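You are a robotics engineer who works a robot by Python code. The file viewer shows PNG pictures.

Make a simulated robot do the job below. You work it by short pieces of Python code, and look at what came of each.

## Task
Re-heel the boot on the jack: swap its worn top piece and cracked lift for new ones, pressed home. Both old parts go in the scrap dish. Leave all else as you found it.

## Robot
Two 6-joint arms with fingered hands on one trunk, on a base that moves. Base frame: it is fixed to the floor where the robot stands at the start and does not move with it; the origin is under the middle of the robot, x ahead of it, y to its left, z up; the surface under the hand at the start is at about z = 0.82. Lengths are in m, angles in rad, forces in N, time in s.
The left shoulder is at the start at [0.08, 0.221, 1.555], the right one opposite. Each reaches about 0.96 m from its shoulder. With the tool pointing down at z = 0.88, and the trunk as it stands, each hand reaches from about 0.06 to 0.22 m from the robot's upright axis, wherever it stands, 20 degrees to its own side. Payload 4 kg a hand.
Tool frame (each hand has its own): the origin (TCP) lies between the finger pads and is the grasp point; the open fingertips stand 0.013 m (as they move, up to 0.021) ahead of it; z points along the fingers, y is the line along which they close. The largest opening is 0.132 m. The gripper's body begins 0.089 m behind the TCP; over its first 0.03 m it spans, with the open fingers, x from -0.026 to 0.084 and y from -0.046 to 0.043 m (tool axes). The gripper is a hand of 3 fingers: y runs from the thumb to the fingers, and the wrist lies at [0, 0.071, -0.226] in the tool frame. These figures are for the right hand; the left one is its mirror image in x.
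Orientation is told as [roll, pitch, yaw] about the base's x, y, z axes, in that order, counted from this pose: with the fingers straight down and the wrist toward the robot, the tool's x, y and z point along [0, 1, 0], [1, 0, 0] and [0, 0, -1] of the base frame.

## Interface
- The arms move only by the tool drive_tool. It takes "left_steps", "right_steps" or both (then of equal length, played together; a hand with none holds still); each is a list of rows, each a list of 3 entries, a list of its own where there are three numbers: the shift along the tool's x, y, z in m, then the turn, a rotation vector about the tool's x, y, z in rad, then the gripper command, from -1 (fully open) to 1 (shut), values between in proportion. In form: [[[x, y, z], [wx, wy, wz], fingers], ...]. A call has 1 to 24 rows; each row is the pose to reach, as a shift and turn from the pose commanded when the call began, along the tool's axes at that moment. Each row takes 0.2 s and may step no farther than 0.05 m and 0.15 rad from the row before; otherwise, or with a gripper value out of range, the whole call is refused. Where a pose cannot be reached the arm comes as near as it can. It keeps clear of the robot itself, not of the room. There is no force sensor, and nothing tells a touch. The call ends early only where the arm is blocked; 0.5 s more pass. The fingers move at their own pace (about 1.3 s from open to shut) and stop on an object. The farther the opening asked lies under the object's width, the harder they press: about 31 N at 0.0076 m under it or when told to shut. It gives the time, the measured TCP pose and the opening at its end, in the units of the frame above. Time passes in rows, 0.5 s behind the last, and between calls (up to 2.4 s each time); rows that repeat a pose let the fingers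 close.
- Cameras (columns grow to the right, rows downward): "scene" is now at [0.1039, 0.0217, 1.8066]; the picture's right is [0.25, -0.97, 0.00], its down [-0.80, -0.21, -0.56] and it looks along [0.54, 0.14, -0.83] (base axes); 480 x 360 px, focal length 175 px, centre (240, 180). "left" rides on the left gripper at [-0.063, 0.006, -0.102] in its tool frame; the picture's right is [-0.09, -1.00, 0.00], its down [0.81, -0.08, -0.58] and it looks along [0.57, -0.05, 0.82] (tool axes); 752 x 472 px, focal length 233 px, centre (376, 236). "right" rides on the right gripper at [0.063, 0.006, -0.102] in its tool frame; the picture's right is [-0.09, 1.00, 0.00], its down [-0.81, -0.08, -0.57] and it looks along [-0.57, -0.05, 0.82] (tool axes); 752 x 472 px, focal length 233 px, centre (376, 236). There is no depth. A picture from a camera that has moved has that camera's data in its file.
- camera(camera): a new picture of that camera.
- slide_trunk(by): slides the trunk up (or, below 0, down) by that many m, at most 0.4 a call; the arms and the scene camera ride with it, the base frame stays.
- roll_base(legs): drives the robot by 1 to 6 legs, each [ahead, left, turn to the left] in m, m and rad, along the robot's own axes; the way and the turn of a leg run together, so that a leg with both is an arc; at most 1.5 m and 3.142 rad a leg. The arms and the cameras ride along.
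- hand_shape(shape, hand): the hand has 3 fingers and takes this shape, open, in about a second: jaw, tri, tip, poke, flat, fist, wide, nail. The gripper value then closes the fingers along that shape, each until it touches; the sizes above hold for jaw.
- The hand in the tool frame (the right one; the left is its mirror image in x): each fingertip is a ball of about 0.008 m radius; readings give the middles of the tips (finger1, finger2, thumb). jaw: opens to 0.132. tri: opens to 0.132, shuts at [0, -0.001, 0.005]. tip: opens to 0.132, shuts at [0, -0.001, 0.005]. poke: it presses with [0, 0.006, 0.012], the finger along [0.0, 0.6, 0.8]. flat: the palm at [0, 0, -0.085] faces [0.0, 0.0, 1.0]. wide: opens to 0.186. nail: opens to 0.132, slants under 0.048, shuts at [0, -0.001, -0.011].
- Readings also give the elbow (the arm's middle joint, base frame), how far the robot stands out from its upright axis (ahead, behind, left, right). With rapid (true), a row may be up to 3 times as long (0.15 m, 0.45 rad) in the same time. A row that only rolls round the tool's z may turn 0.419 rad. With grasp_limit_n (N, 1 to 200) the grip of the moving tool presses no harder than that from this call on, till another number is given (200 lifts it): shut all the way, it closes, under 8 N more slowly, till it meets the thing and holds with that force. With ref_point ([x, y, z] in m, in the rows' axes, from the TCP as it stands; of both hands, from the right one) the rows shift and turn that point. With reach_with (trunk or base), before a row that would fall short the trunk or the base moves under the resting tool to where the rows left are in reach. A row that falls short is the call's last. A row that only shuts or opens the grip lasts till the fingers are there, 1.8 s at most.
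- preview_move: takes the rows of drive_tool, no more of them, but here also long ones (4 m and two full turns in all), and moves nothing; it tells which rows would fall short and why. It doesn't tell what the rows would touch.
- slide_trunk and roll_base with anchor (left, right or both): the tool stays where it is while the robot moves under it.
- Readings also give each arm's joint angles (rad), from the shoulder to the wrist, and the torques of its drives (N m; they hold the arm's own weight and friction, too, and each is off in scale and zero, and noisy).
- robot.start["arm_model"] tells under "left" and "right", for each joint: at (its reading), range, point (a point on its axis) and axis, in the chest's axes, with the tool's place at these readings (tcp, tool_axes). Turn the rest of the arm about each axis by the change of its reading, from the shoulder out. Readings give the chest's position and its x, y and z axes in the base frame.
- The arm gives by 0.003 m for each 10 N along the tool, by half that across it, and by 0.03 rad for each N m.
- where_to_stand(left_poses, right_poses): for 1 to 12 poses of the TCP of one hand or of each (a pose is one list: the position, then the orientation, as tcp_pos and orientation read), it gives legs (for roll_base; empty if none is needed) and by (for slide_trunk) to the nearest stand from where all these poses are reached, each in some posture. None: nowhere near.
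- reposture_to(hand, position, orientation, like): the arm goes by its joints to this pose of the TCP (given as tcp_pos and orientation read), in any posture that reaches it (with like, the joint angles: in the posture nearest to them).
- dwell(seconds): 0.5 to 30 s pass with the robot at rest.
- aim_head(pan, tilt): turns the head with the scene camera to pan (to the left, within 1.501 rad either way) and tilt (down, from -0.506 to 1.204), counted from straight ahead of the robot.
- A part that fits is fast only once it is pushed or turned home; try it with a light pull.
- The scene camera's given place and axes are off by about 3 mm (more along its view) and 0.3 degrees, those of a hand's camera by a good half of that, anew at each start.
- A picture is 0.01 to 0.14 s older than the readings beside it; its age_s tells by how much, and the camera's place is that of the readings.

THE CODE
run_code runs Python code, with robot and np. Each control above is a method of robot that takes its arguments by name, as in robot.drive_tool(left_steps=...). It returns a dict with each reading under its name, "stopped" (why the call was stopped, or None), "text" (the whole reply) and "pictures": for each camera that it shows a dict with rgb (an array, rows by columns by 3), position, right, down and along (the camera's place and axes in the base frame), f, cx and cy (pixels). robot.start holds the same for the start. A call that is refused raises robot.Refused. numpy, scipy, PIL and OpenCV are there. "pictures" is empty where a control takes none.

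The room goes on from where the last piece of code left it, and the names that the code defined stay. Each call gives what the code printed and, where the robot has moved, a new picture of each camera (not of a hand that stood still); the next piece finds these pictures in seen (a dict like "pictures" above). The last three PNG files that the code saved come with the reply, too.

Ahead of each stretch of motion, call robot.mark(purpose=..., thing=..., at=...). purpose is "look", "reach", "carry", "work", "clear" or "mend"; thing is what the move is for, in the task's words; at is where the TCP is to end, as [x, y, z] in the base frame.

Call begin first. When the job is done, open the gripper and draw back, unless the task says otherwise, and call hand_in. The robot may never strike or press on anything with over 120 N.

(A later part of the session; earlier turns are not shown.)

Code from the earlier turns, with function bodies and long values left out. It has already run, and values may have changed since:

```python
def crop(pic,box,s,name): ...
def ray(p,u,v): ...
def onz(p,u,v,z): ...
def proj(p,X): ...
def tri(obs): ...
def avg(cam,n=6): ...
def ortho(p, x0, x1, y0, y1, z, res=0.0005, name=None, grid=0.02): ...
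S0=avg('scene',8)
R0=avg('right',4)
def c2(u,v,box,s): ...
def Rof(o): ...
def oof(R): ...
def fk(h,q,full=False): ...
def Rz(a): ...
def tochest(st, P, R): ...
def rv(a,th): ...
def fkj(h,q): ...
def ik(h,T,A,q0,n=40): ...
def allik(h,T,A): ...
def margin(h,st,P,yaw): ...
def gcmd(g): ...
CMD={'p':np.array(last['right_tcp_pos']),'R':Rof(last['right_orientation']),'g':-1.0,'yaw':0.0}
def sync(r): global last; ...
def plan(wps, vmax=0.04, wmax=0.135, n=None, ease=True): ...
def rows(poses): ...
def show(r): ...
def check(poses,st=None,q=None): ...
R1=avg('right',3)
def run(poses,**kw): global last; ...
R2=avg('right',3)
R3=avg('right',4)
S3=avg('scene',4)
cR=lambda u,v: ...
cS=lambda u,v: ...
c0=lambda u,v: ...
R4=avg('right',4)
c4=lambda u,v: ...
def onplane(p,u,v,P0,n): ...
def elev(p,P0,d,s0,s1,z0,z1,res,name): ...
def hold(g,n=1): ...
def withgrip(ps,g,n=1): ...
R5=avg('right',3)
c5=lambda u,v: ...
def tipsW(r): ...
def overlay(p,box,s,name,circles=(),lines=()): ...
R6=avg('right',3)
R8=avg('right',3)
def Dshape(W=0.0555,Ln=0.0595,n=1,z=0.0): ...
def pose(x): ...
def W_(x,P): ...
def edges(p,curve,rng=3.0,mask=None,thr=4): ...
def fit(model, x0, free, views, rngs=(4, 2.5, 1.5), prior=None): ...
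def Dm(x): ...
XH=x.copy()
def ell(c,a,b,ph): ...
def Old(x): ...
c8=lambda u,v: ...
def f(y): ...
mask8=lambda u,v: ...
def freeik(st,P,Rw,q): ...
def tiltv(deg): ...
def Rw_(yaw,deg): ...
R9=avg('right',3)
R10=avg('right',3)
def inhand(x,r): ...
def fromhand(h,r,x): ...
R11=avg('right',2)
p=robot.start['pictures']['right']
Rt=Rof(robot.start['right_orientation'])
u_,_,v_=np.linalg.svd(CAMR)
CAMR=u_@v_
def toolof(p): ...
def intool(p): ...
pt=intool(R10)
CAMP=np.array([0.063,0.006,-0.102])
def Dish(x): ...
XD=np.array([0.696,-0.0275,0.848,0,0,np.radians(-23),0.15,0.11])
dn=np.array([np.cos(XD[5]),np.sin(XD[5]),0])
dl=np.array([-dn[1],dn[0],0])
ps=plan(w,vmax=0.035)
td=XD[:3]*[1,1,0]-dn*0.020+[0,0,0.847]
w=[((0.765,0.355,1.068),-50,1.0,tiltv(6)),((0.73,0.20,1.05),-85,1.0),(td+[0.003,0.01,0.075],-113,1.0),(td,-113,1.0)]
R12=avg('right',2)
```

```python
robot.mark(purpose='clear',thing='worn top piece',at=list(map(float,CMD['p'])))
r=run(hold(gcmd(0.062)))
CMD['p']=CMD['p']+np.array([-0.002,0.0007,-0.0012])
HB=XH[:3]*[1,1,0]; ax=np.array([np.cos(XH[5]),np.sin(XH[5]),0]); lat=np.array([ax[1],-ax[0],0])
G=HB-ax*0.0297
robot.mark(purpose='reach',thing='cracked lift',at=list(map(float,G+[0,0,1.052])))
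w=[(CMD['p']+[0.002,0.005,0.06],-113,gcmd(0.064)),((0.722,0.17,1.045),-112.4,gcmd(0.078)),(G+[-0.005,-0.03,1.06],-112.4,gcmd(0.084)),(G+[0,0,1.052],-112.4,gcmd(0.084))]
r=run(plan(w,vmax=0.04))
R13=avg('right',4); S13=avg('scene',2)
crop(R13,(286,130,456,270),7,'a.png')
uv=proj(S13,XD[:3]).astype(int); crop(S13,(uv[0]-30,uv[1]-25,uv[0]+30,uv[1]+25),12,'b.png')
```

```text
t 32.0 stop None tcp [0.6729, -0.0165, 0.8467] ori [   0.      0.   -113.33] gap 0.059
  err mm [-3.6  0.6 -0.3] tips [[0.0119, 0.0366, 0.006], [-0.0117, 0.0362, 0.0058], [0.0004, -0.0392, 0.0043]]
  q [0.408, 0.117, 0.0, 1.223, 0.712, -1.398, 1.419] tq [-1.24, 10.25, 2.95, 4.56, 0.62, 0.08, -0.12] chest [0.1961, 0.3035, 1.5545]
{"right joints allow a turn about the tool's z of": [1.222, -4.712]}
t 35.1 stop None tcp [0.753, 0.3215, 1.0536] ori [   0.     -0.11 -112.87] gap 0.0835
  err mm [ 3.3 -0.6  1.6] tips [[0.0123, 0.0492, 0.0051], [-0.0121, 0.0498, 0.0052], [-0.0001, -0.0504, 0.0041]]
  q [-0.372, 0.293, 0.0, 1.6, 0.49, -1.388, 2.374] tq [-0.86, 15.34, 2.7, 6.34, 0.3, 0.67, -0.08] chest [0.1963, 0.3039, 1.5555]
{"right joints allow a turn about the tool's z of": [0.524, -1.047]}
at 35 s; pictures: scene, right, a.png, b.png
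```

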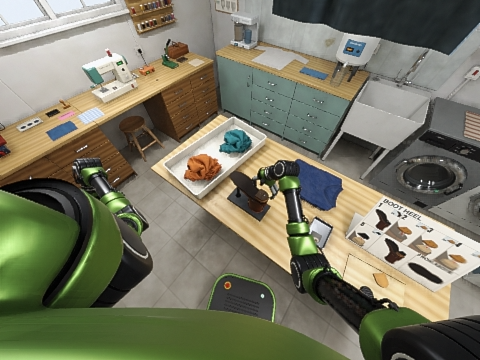

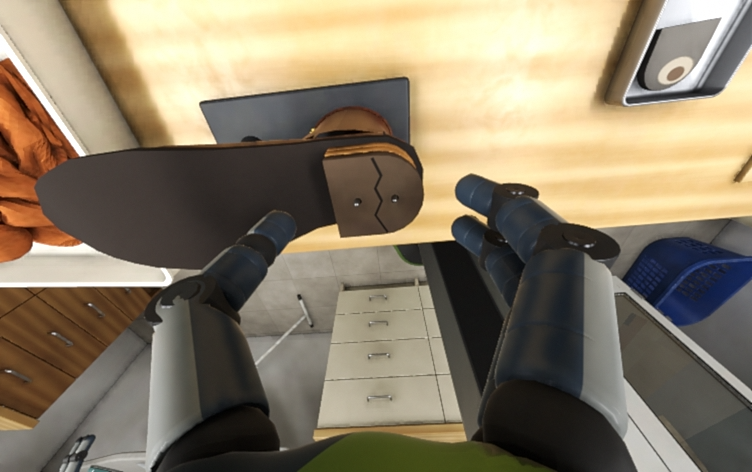

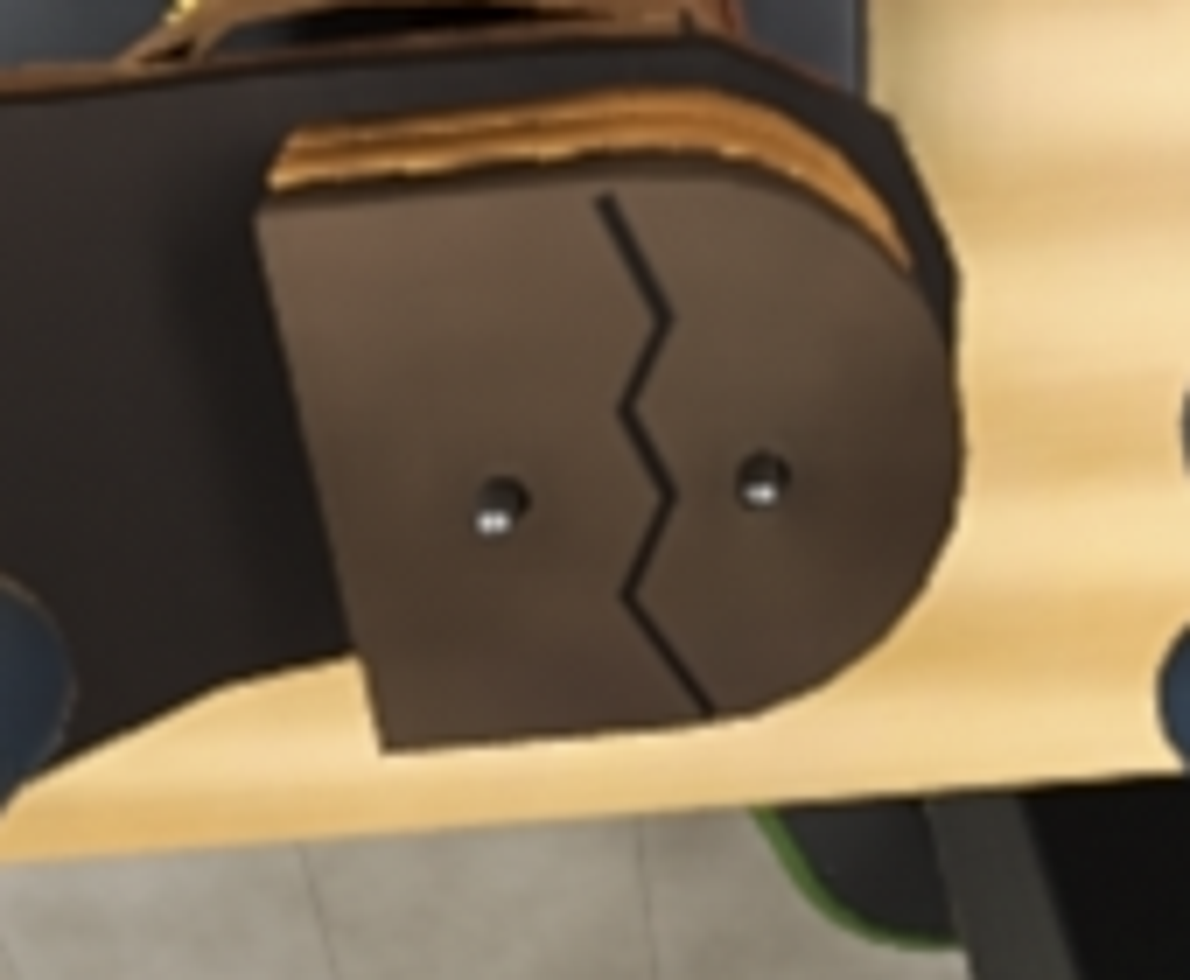

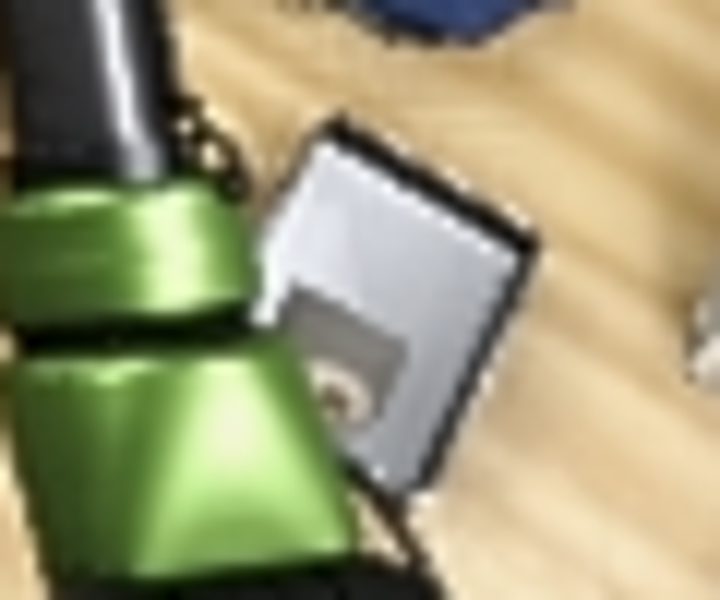

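```python
x0=XH.copy(); x0[2]=1.019
XC=fit(Dm,x0,[0,1,5,6,7],[(R13,['br','near','arc','far'],None)],rngs=(3,1.5,1)); print(XC,np.degrees(XC[5]))
x0=XC.copy(); x0[6:]=XH[6:]
XC2=fit(Dm,x0,[0,1,2,5],[(R13,['br','near','arc','far'],None)],rngs=(2,1.5,1)); print(XC2,np.degrees(XC2[5]))
c13=lambda u,v:(286+u/7,130+v/7)
c9=lambda u,v:(241+u/4.5,91+v/4.5); c10=lambda u,v:(246+u/4.5,130+v/4.5)
print('rear pin tip',tri([(R13,*c13(762,492)),(R9,*c9(747,754)),(R10,*c10(661,761)),(R8,*c8(761,372))]))
print('rear pin base',tri([(R13,*c13(764,477)),(R9,*c9(744,740)),(R8,*c8(762,361))]))
print('crack',tri([(R13,*c13(672,495)),(R9,*c9(765,685)),(R8,*c8(706,370))]))
t_,R_=pose(XC)
print([ (onz(R13,*c13(*uv),XC[2])-t_)@R_ for uv in ((503,502),(764,477))])
overlay(R13,(286,130,456,270),7,'a.png',lines=list(Dm(XC).values()))
print(toolof(R13))
```

```text
fit n 74 rms px 0.17 med 0.1
[0.7613 0.3494 1.019  0.     0.     1.183  0.0558 0.0596] 67.78173588544767
fit n 75 rms px 0.3 med 0.24
[0.7611 0.3498 1.0181 0.     0.     1.1809 0.0557 0.0603] 67.65830871451578
rear pin tip (array([0.7447, 0.3115, 1.0228]), [array([0.9483, 1.156 ]), array([ 1.1366, -0.18  ]), array([ 0.0919, -0.9599]), array([-0.7575,  0.7661])])
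rear pin base (array([0.7441, 0.3112, 1.0181]), [array([0.9533, 0.6181]), array([ 0.6118, -0.6865]), array([-0.6784,  0.5422])])
crack (array([0.7506, 0.3186, 1.0199]), [array([-0.5402, -3.8709]), array([-4.0353,  4.782 ]), array([-2.443 , -3.7596])])
[array([-0.0169,  0.0006,  0.    ]), array([-0.0412,  0.0006,  0.    ])]
(array([0.7536, 0.321 , 1.0539]), array([[ 0.9214, -0.3884, -0.0013],
       [-0.3885, -0.9214, -0.001 ],
       [-0.0008,  0.0014, -1.    ]]))
at 35 s; pictures: a.png
```

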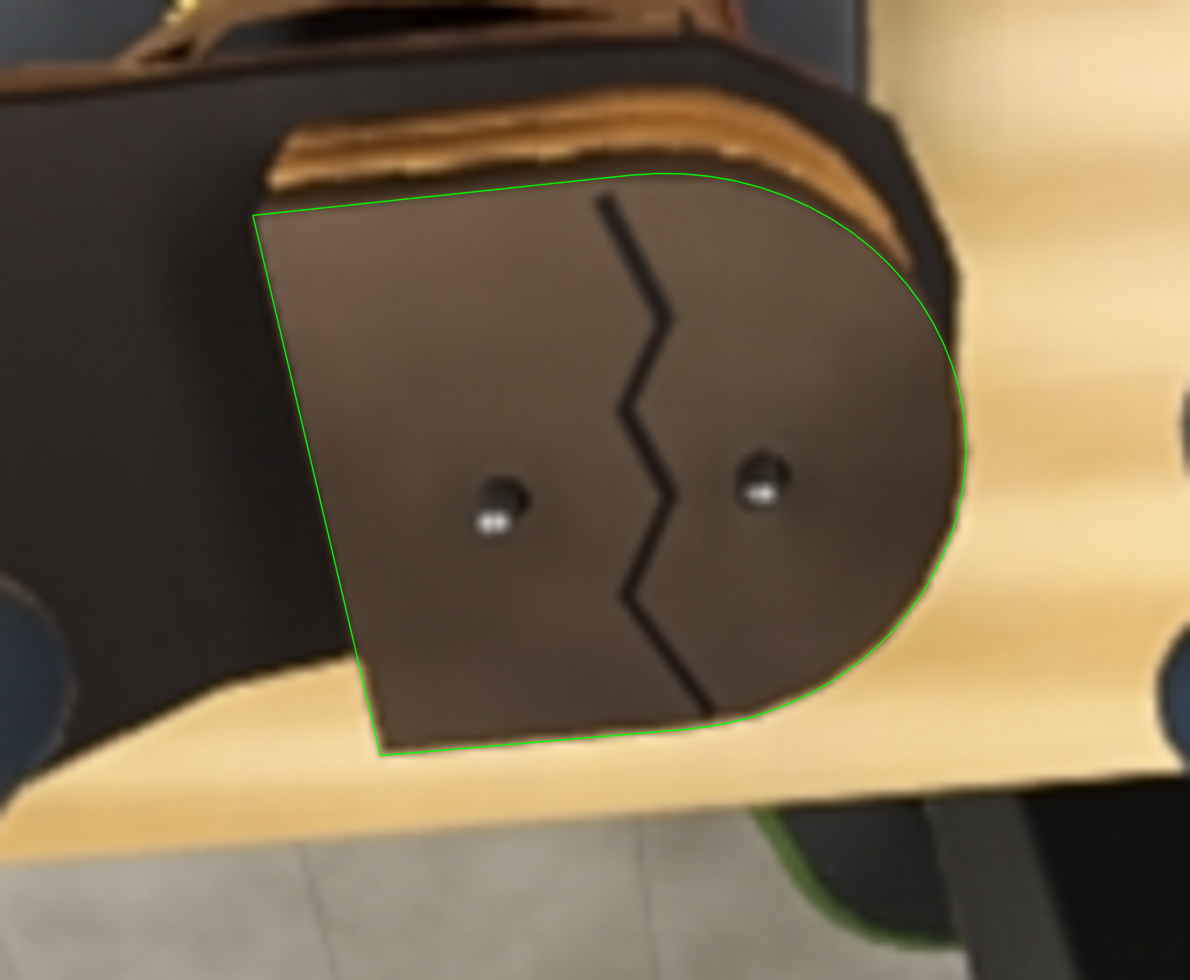

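```python
CMD['p']=(np.array(r['right_tcp_pos'])+toolof(R13)[0])/2; CMD['R']=Rof([0,0,np.radians(-112.85)]); CMD['yaw']=np.radians(-112.85)
tg=G+[0,0,1.0180]
robot.mark(purpose='reach',thing='cracked lift',at=list(map(float,tg)))
ps=plan([(G+[0,0,1.036],-112.3,gcmd(0.080)),(tg,-112.3,gcmd(0.074))],vmax=0.013)
r=run(withgrip(ps,1.0),grasp_limit_n=14)
R14=avg('right',2)
xa=fit(Dm,XC,[0,1,2,5],[(R14,['br','near','arc','far'],None)],rngs=(3,1.5,1)); print(xa, 'tips',(tipsW(r)-pose(xa)[0])@pose(xa)[1]); print(toolof(R14)[0])
overlay(R14,(276,130,476,290),6,'a.png',circles=[(t,0.008) for t in tipsW(r)],lines=list(Dm(xa).values()))
```

```text
t 38.5 stop None tcp [0.7473, 0.3233, 1.0164] ori [   0.11    0.   -112.41] gap 0.0525
  err mm [-2.4  1.2 -1.6] tips [[0.0116, 0.035, 0.005], [-0.0117, 0.0361, 0.005], [-0.0004, -0.0341, 0.0036]]
  q [-0.377, 0.271, 0.0, 1.527, 0.503, -1.302, 2.323] tq [-0.17, 14.41, 2.4, 6.5, 0.43, 0.41, -0.04] chest [0.1962, 0.3036, 1.5554]
{"right joints allow a turn about the tool's z of": [0.524, -1.222]}
fit n 44 rms px 0.26 med 0.12
[0.7626 0.3491 1.0211 0.     0.     1.1844 0.0558 0.0596] tips [[-0.0647 -0.007  -0.0097]
 [-0.0657  0.0163 -0.0097]
 [ 0.0045  0.0047 -0.0083]]
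[0.7488 0.3237 1.0179]
at 39 s; pictures: scene, right, a.png
```

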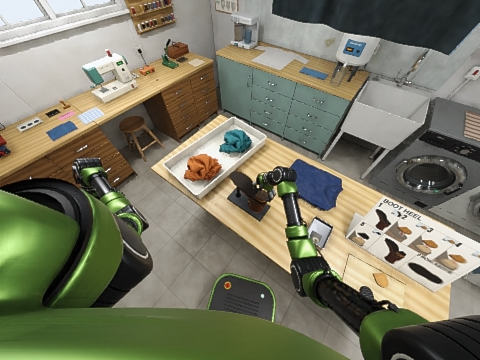

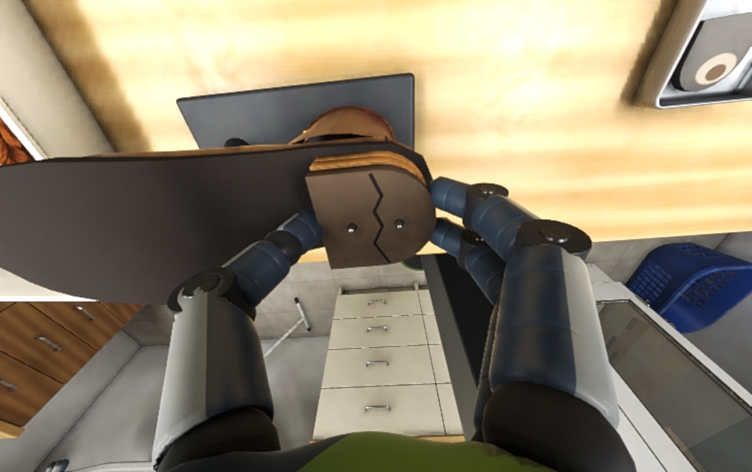

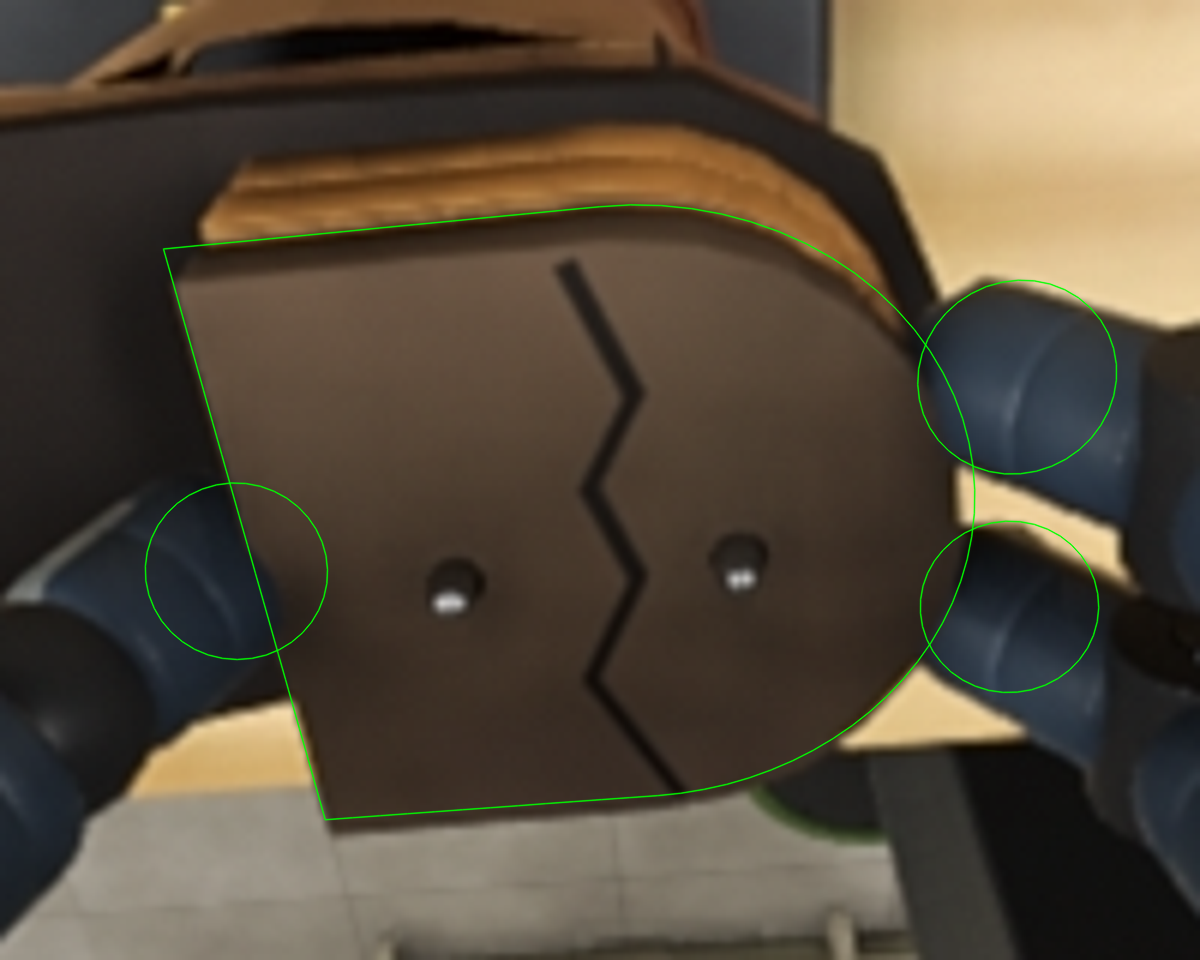

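```python
p0=CMD['p'].copy()
robot.mark(purpose='work',thing='cracked lift',at=list(map(float,p0+[0,0,0.03])))
ps=[(p0+[0,0,z],CMD['R'].copy(),1.0,CMD['yaw']) for z in (0.002,0.005,0.008)]
r=run(ps)
R15=avg('right',2); print(toolof(R15)[0])
crop(R15,(276,130,476,290),6,'a.png')
```

```text
t 39.7 stop None tcp [0.7483, 0.3232, 1.0246] ori [   0.11    0.   -112.41] gap 0.0526
  err mm [-1.4  1.1 -1.4] tips [[0.0116, 0.035, 0.005], [-0.013, 0.0348, 0.0049], [-0.0004, -0.0341, 0.0036]]
  q [-0.379, 0.272, 0.0, 1.546, 0.497, -1.321, 2.335] tq [-0.28, 14.66, 2.44, 6.7, 0.7, 0.36, -0.02] chest [0.1965, 0.3034, 1.5555]
{"right joints allow a turn about the tool's z of": [0.524, -1.222]}
[0.748  0.3218 1.0256]
at 40 s; pictures: scene, right, a.png
```

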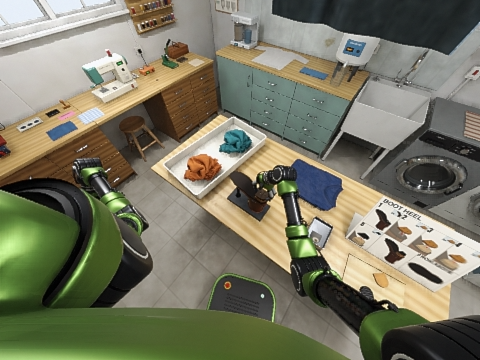

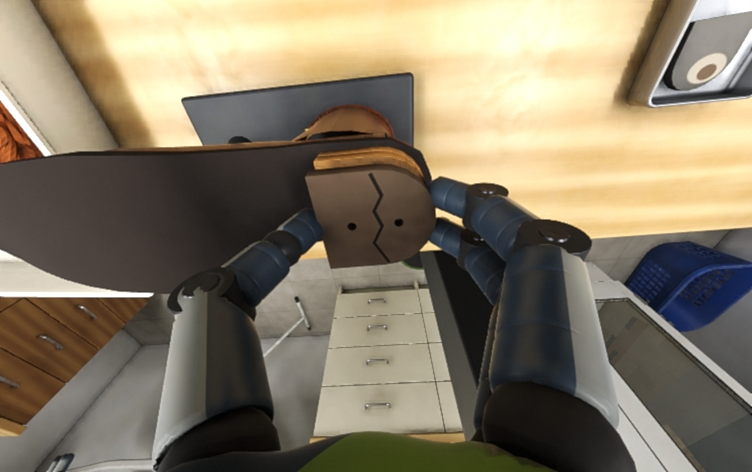

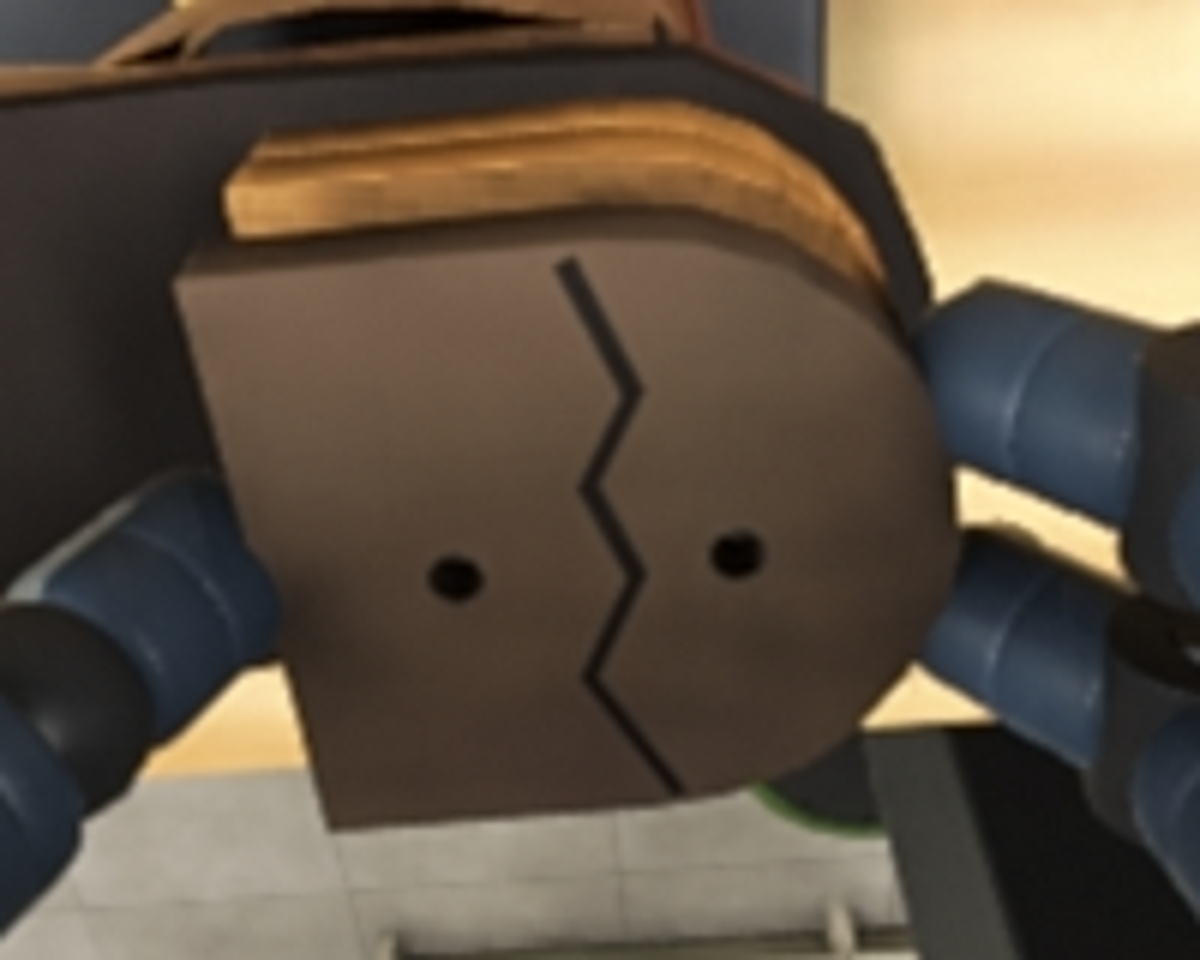

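```python
ps=[(p0+[0,0,z],CMD['R'].copy(),1.0,CMD['yaw']) for z in (0.013,0.020,0.027)]
r=run(ps,grasp_limit_n=9)
R16=avg('right',2); print(toolof(R16)[0])
crop(R16,(276,130,476,290),6,'a.png')
```

```text
t 40.9 stop None tcp [0.747, 0.323, 1.0442] ori [   0.11    0.   -112.41] gap 0.0534
  err mm [-2.7  0.9 -0.8] tips [[0.0116, 0.035, 0.005], [-0.0121, 0.0357, 0.0057], [0.0, -0.0354, 0.0052]]
  q [-0.379, 0.279, 0.0, 1.595, 0.494, -1.368, 2.361] tq [-0.12, 14.79, 2.49, 6.6, 0.33, 0.54, -0.05] chest [0.1964, 0.3037, 1.5554]
{"right joints allow a turn about the tool's z of": [0.524, -1.222]}
[0.7484 0.3227 1.0431]
at 41 s; pictures: scene, right, a.png
```

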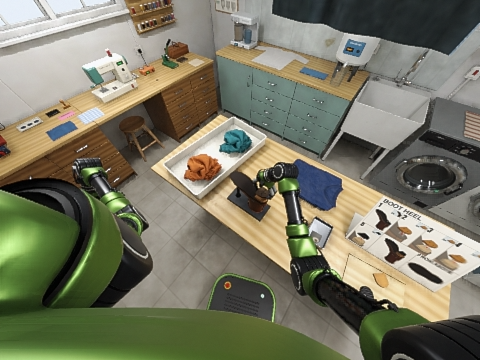

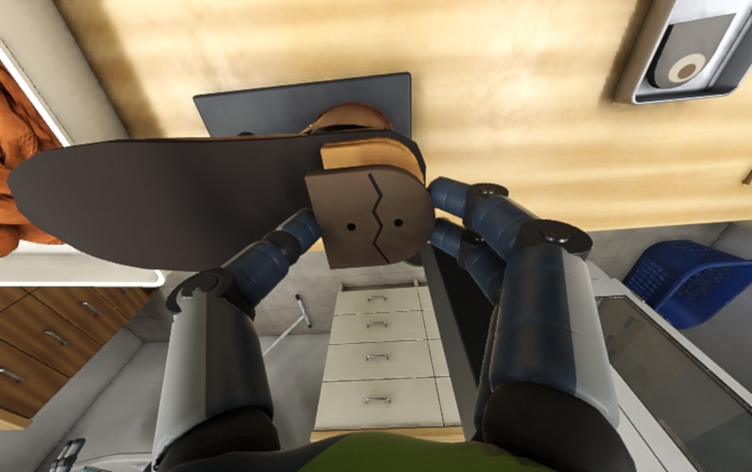

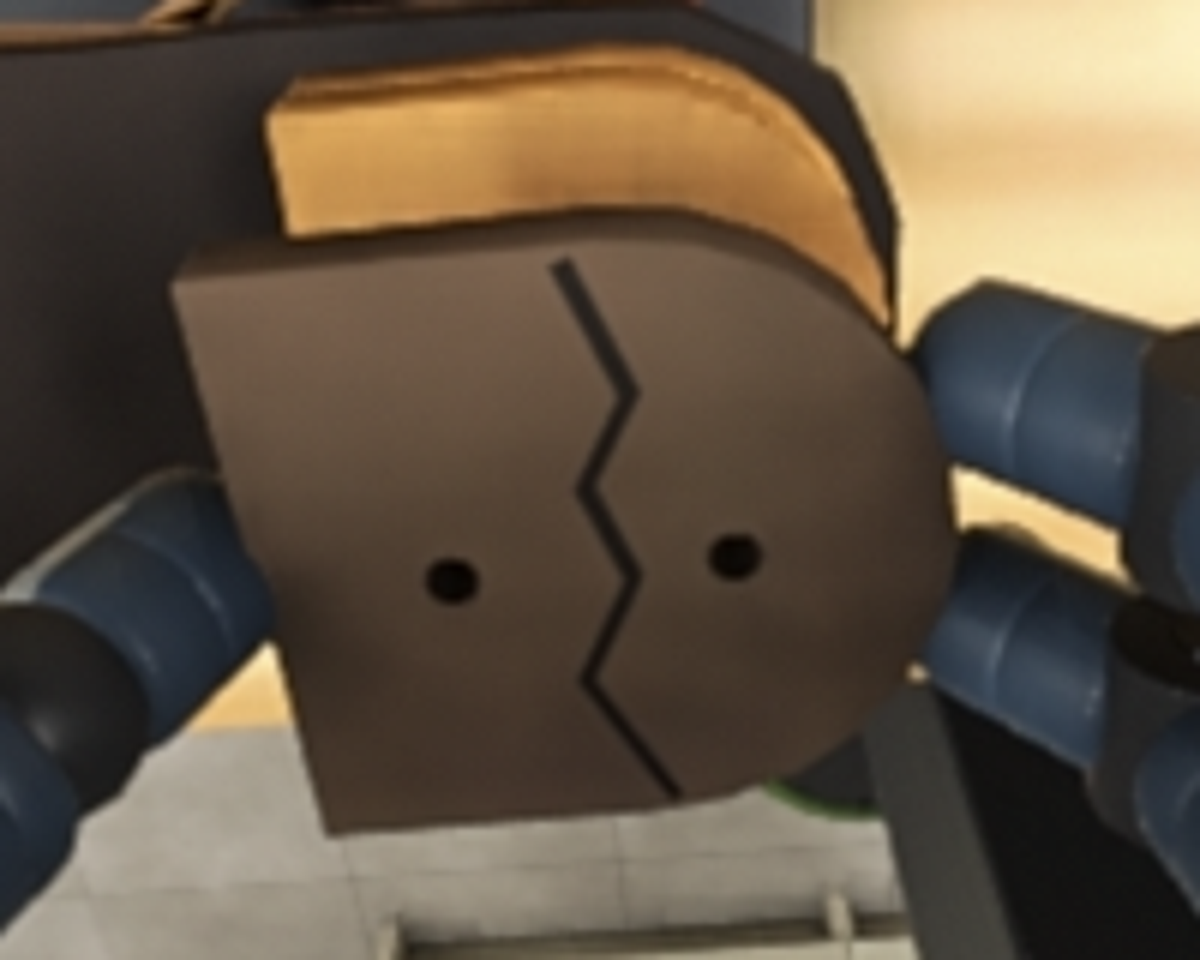

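```python
XD[:3]+= -dn*0.002-dl*0.003
td=XD[:3]*[1,1,0]+dn*0.035+[0,0,0.847]
robot.mark(purpose='carry',thing='cracked lift',at=list(map(float,td)))
w=[((0.745,0.30,1.058),-112.5,1.0),((0.735,0.17,1.04),-113,1.0),(td+[0.0,0.008,0.07],-113,1.0),(td,-113,1.0)]
r=run(plan(w,vmax=0.033))
R17=avg('right',2)
overlay(R17,(196,40,556,400),3,'a.png',lines=list(Dish(XD).values()))
```

```text
t 44.6 stop None tcp [0.7216, -0.0381, 0.8463] ori [   0.06   -0.06 -112.87] gap 0.0531
  err mm [-2.5  2.4 -0.7] tips [[0.0116, 0.035, 0.005], [-0.0116, 0.0348, 0.0049], [0.0, -0.0354, 0.0052]]
  q [0.414, 0.283, 0.0, 1.0, 0.717, -1.361, 1.367] tq [-0.14, 13.78, 2.63, 4.82, 0.26, 0.18, -0.06] chest [0.1968, 0.3033, 1.5546]
{"right joints allow a turn about the tool's z of": [1.222, -4.712]}
at 45 s; pictures: scene, right, a.png
```

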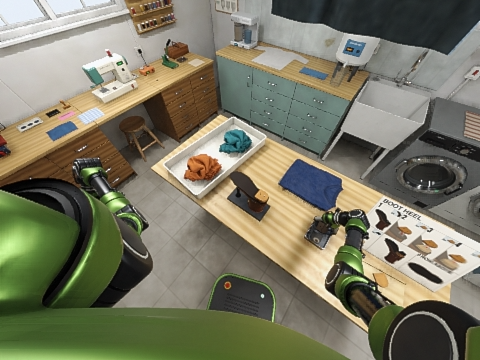

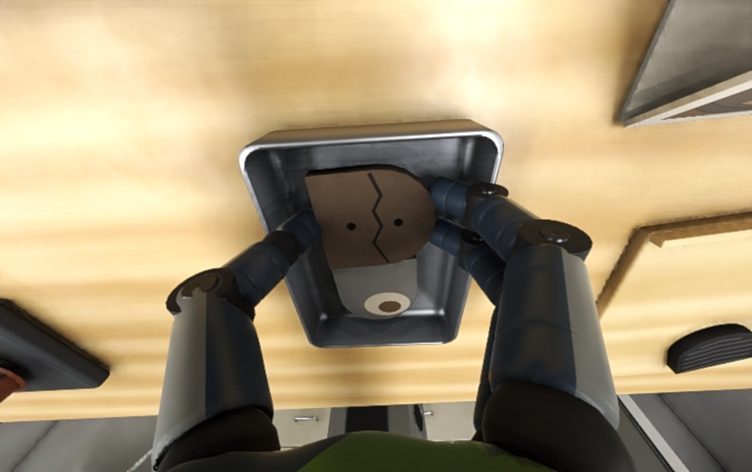

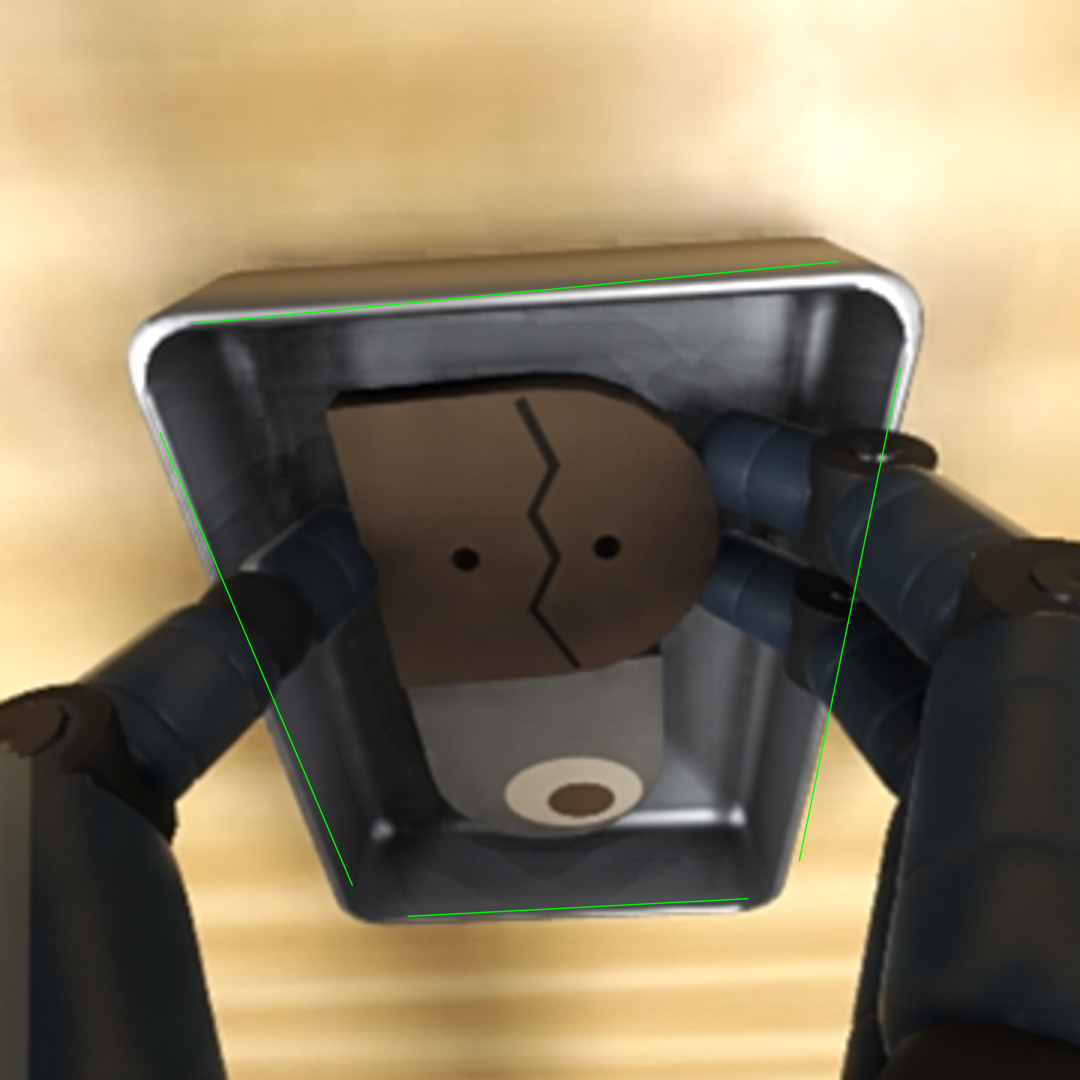

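```python
XL=fit(Dm,[0.5615,-0.310,0.838,0,0,np.radians(15.5),0.0557,0.060],[0,1,2,5],[(R2,['near','arc','far'],lambda u,v:v>4),(R1,['far','near'],None),(R0,['far','near'],None)],rngs=(2,1.5,1)); print(XL,np.degrees(XL[5]))
cb=lambda u,v:(280+u/5,240+v/5)
print('holes',tri([(R0,*cb(509,524)),(R2,*proj(R2,[0.545,-0.3149,0.835]))]),tri([(R0,*cb(450,537)),(R2,*proj(R2,[0.5215,-0.3215,0.835]))]))
XT=fit(Dm,[0.429,-0.242,0.838,0,0,np.radians(185.5),0.0557,0.060],[0,1,2,5],[(R2,['br','near','arc','far'],None),(R1,['near'],None),(R0,['near'],None)],rngs=(2,1.5,1)); print(XT,np.degrees(XT[5]))
L=list(Dm(XL).values())+list(Dm(XT).values())+[W_(x,d) for x in (XL,XT) for d in Dshape(z=-0.0097)]
overlay(R1,(310,270,450,370),8,'a.png',lines=L)
overlay(R2,(420,0,580,180),6,'b.png',lines=L)
crop(R17,(560,180,752,400),5,'c.png')
```

```text
fit n 97 rms px 0.23 med 0.09
[ 0.5627 -0.3066  0.8422  0.      0.      0.273   0.0557  0.06  ] 15.64145343269592
holes (array([ 0.5444, -0.3113,  0.843 ]), [array([ 0.8494, -0.1677]), array([0.3001, 1.6351])]) (array([ 0.5212, -0.3176,  0.8434]), [array([ 0.9897, -0.2344]), array([0.3308, 1.8111])])
fit n 102 rms px 0.26 med 0.19
[ 0.4316 -0.2403  0.843   0.      0.      3.2651  0.0557  0.06  ] 187.07621434537754
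at 45 s; pictures: a.png, b.png, c.png
```

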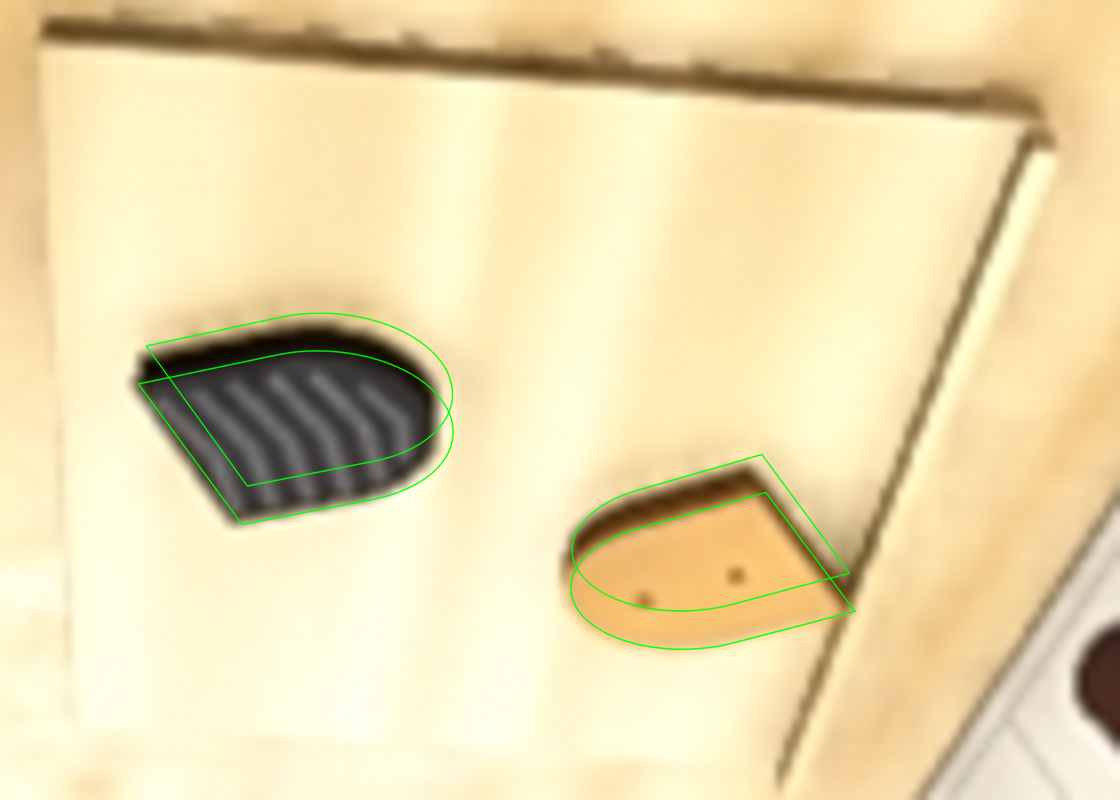

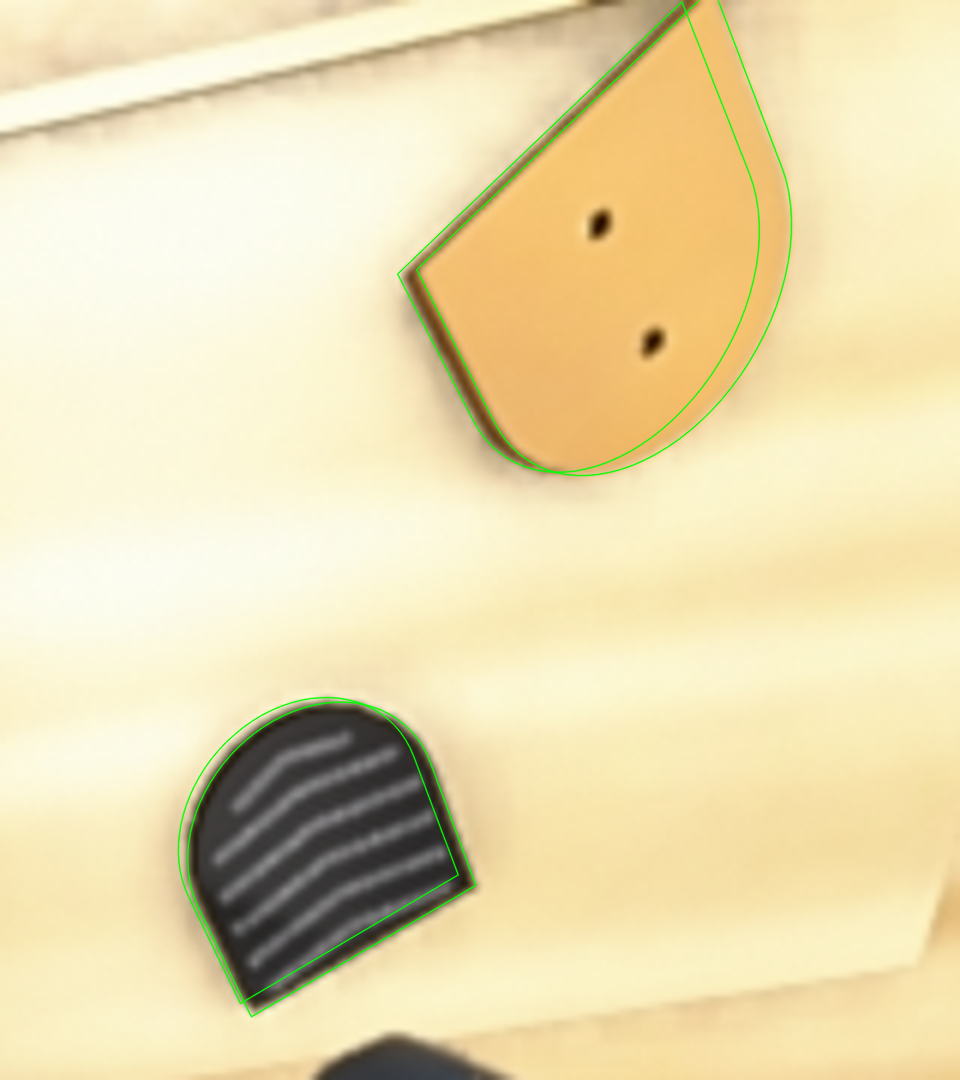

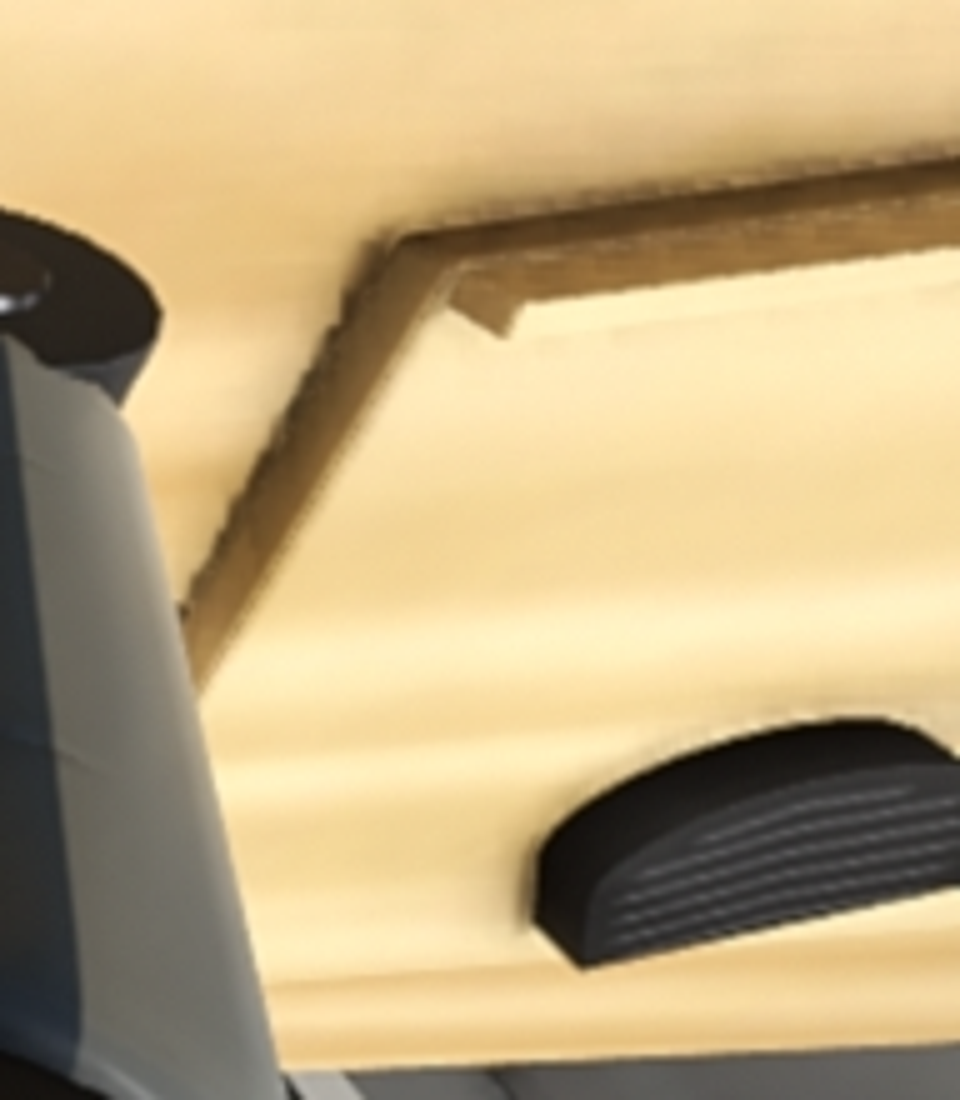

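```python
print('card top-left',tri([(S0,317.7,154.0),(S3,383,197)]), 'bottom-left',onz(R1,493,268,0.82),'bottom right',onz(S0,361.3,236,0.82))
def part_axes(x): 
    a=np.array([np.cos(x[5]),np.sin(x[5]),0]); return a,np.array([a[1],-a[0],0])
aL,lL=part_axes(XL); GL=XL[:3]*[1,1,0]-aL*0.031; yL=np.degrees(XL[5])-180; print(GL,yL)
w=[(CMD['p']+[-0.004,-0.002,0.055],-114,gcmd(0.064)),((0.61,-0.13,0.925),-135,gcmd(0.068)),(GL+[0.003,0.025,0.895],yL+2,gcmd(0.072)),(GL+[0,0,0.878],yL,gcmd(0.072))]
ps=plan(w,vmax=0.04); print(len(ps),check(ps).round(2)[::3]); print(robot.preview_move(right_steps=rows(ps))['text'])
```

```text
card top-left (array([ 0.8416, -0.2248,  1.093 ]), [array([-0.3581,  0.4348]), array([ 0.5151, -0.4723])]) bottom-left [ 0.7075 -0.1713  0.82  ] bottom right [ 0.5554 -0.5642  0.82  ]
[ 0.5328 -0.315   0.    ] -164.35854656730407
13 [[ 0.42  0.28  1.06  0.71 -1.4   1.41  0.  ]
 [ 0.51  0.13  1.41  0.7  -1.54  1.57  0.  ]
 [ 0.8   0.02  1.58  0.69 -1.55  1.63  0.  ]
 [ 1.04  0.09  1.44  0.69 -1.46  1.64  0.  ]
 [ 1.14  0.24  1.16  0.71 -1.34  1.58  0.  ]]
every row is in reach
right fingertips at the last pose, as now bent (base frame): [[0.501, -0.335, 0.87], [0.494, -0.312, 0.87], [0.565, -0.305, 0.871]]
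at 45 s; pictures: scene
```

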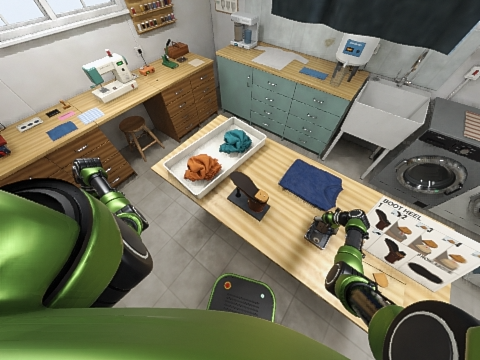

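```python
robot.mark(purpose='clear',thing='cracked lift',at=list(map(float,CMD['p'])))
r=run(hold(gcmd(0.063)))
robot.mark(purpose='reach',thing='new lift',at=list(map(float,GL+[0,0,0.878])))
r=run(plan(w,vmax=0.036))
R18=avg('right',4); S18=avg('scene',2)
XL2=fit(Dm,XL,[0,1,2,5],[(R18,['br','near','arc'],None)],rngs=(6,3,1.5)); print(XL2,np.degrees(XL2[5])); print(toolof(R18)[0])
overlay(R18,(256,110,496,300),5,'a.png',lines=list(Dm(XL2).values())+[W_(XL2,d) for d in Dshape(z=-0.0097)])
uv=proj(S18,XD[:3]).astype(int); crop(S18,(uv[0]-30,uv[1]-25,uv[0]+30,uv[1]+25),12,'b.png')
```

```text
t 46.9 stop None tcp [0.7215, -0.0382, 0.8468] ori [   0.11   -0.23 -112.93] gap 0.0608
  err mm [-2.6  2.3 -0.2] tips [[0.012, 0.0397, 0.004], [-0.0114, 0.0389, 0.0048], [-0.0001, -0.0378, 0.0044]]
  q [0.414, 0.281, 0.0, 1.004, 0.716, -1.361, 1.368] tq [-0.38, 13.08, 2.03, 4.73, 0.11, 0.2, -0.06] chest [0.1967, 0.3031, 1.5546]
{"right joints allow a turn about the tool's z of": [1.222, -4.712]}
t 50.8 stop None tcp [0.5302, -0.315, 0.8744] ori [   0.11    0.06 -164.21] gap 0.0708
  err mm [-2.6 -0.  -3.6] tips [[0.0121, 0.0431, 0.0048], [-0.0122, 0.0435, 0.0042], [0.0005, -0.044, 0.0036]]
  q [1.141, 0.243, 0.0, 1.143, 0.716, -1.335, 1.566] tq [-0.79, 14.56, 2.66, 5.44, 0.46, 0.3, -0.01] chest [0.195, 0.303, 1.5556]
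{"right joints allow a turn about the tool's z of": [1.047, -4.887]}
fit n 69 rms px 0.33 med 0.21
[ 0.5642 -0.3086  0.8411  0.      0.      0.2734  0.0557  0.06  ] 15.664273196599053
[ 0.5339 -0.3155  0.8765]
at 51 s; pictures: scene, right, a.png, b.png
```

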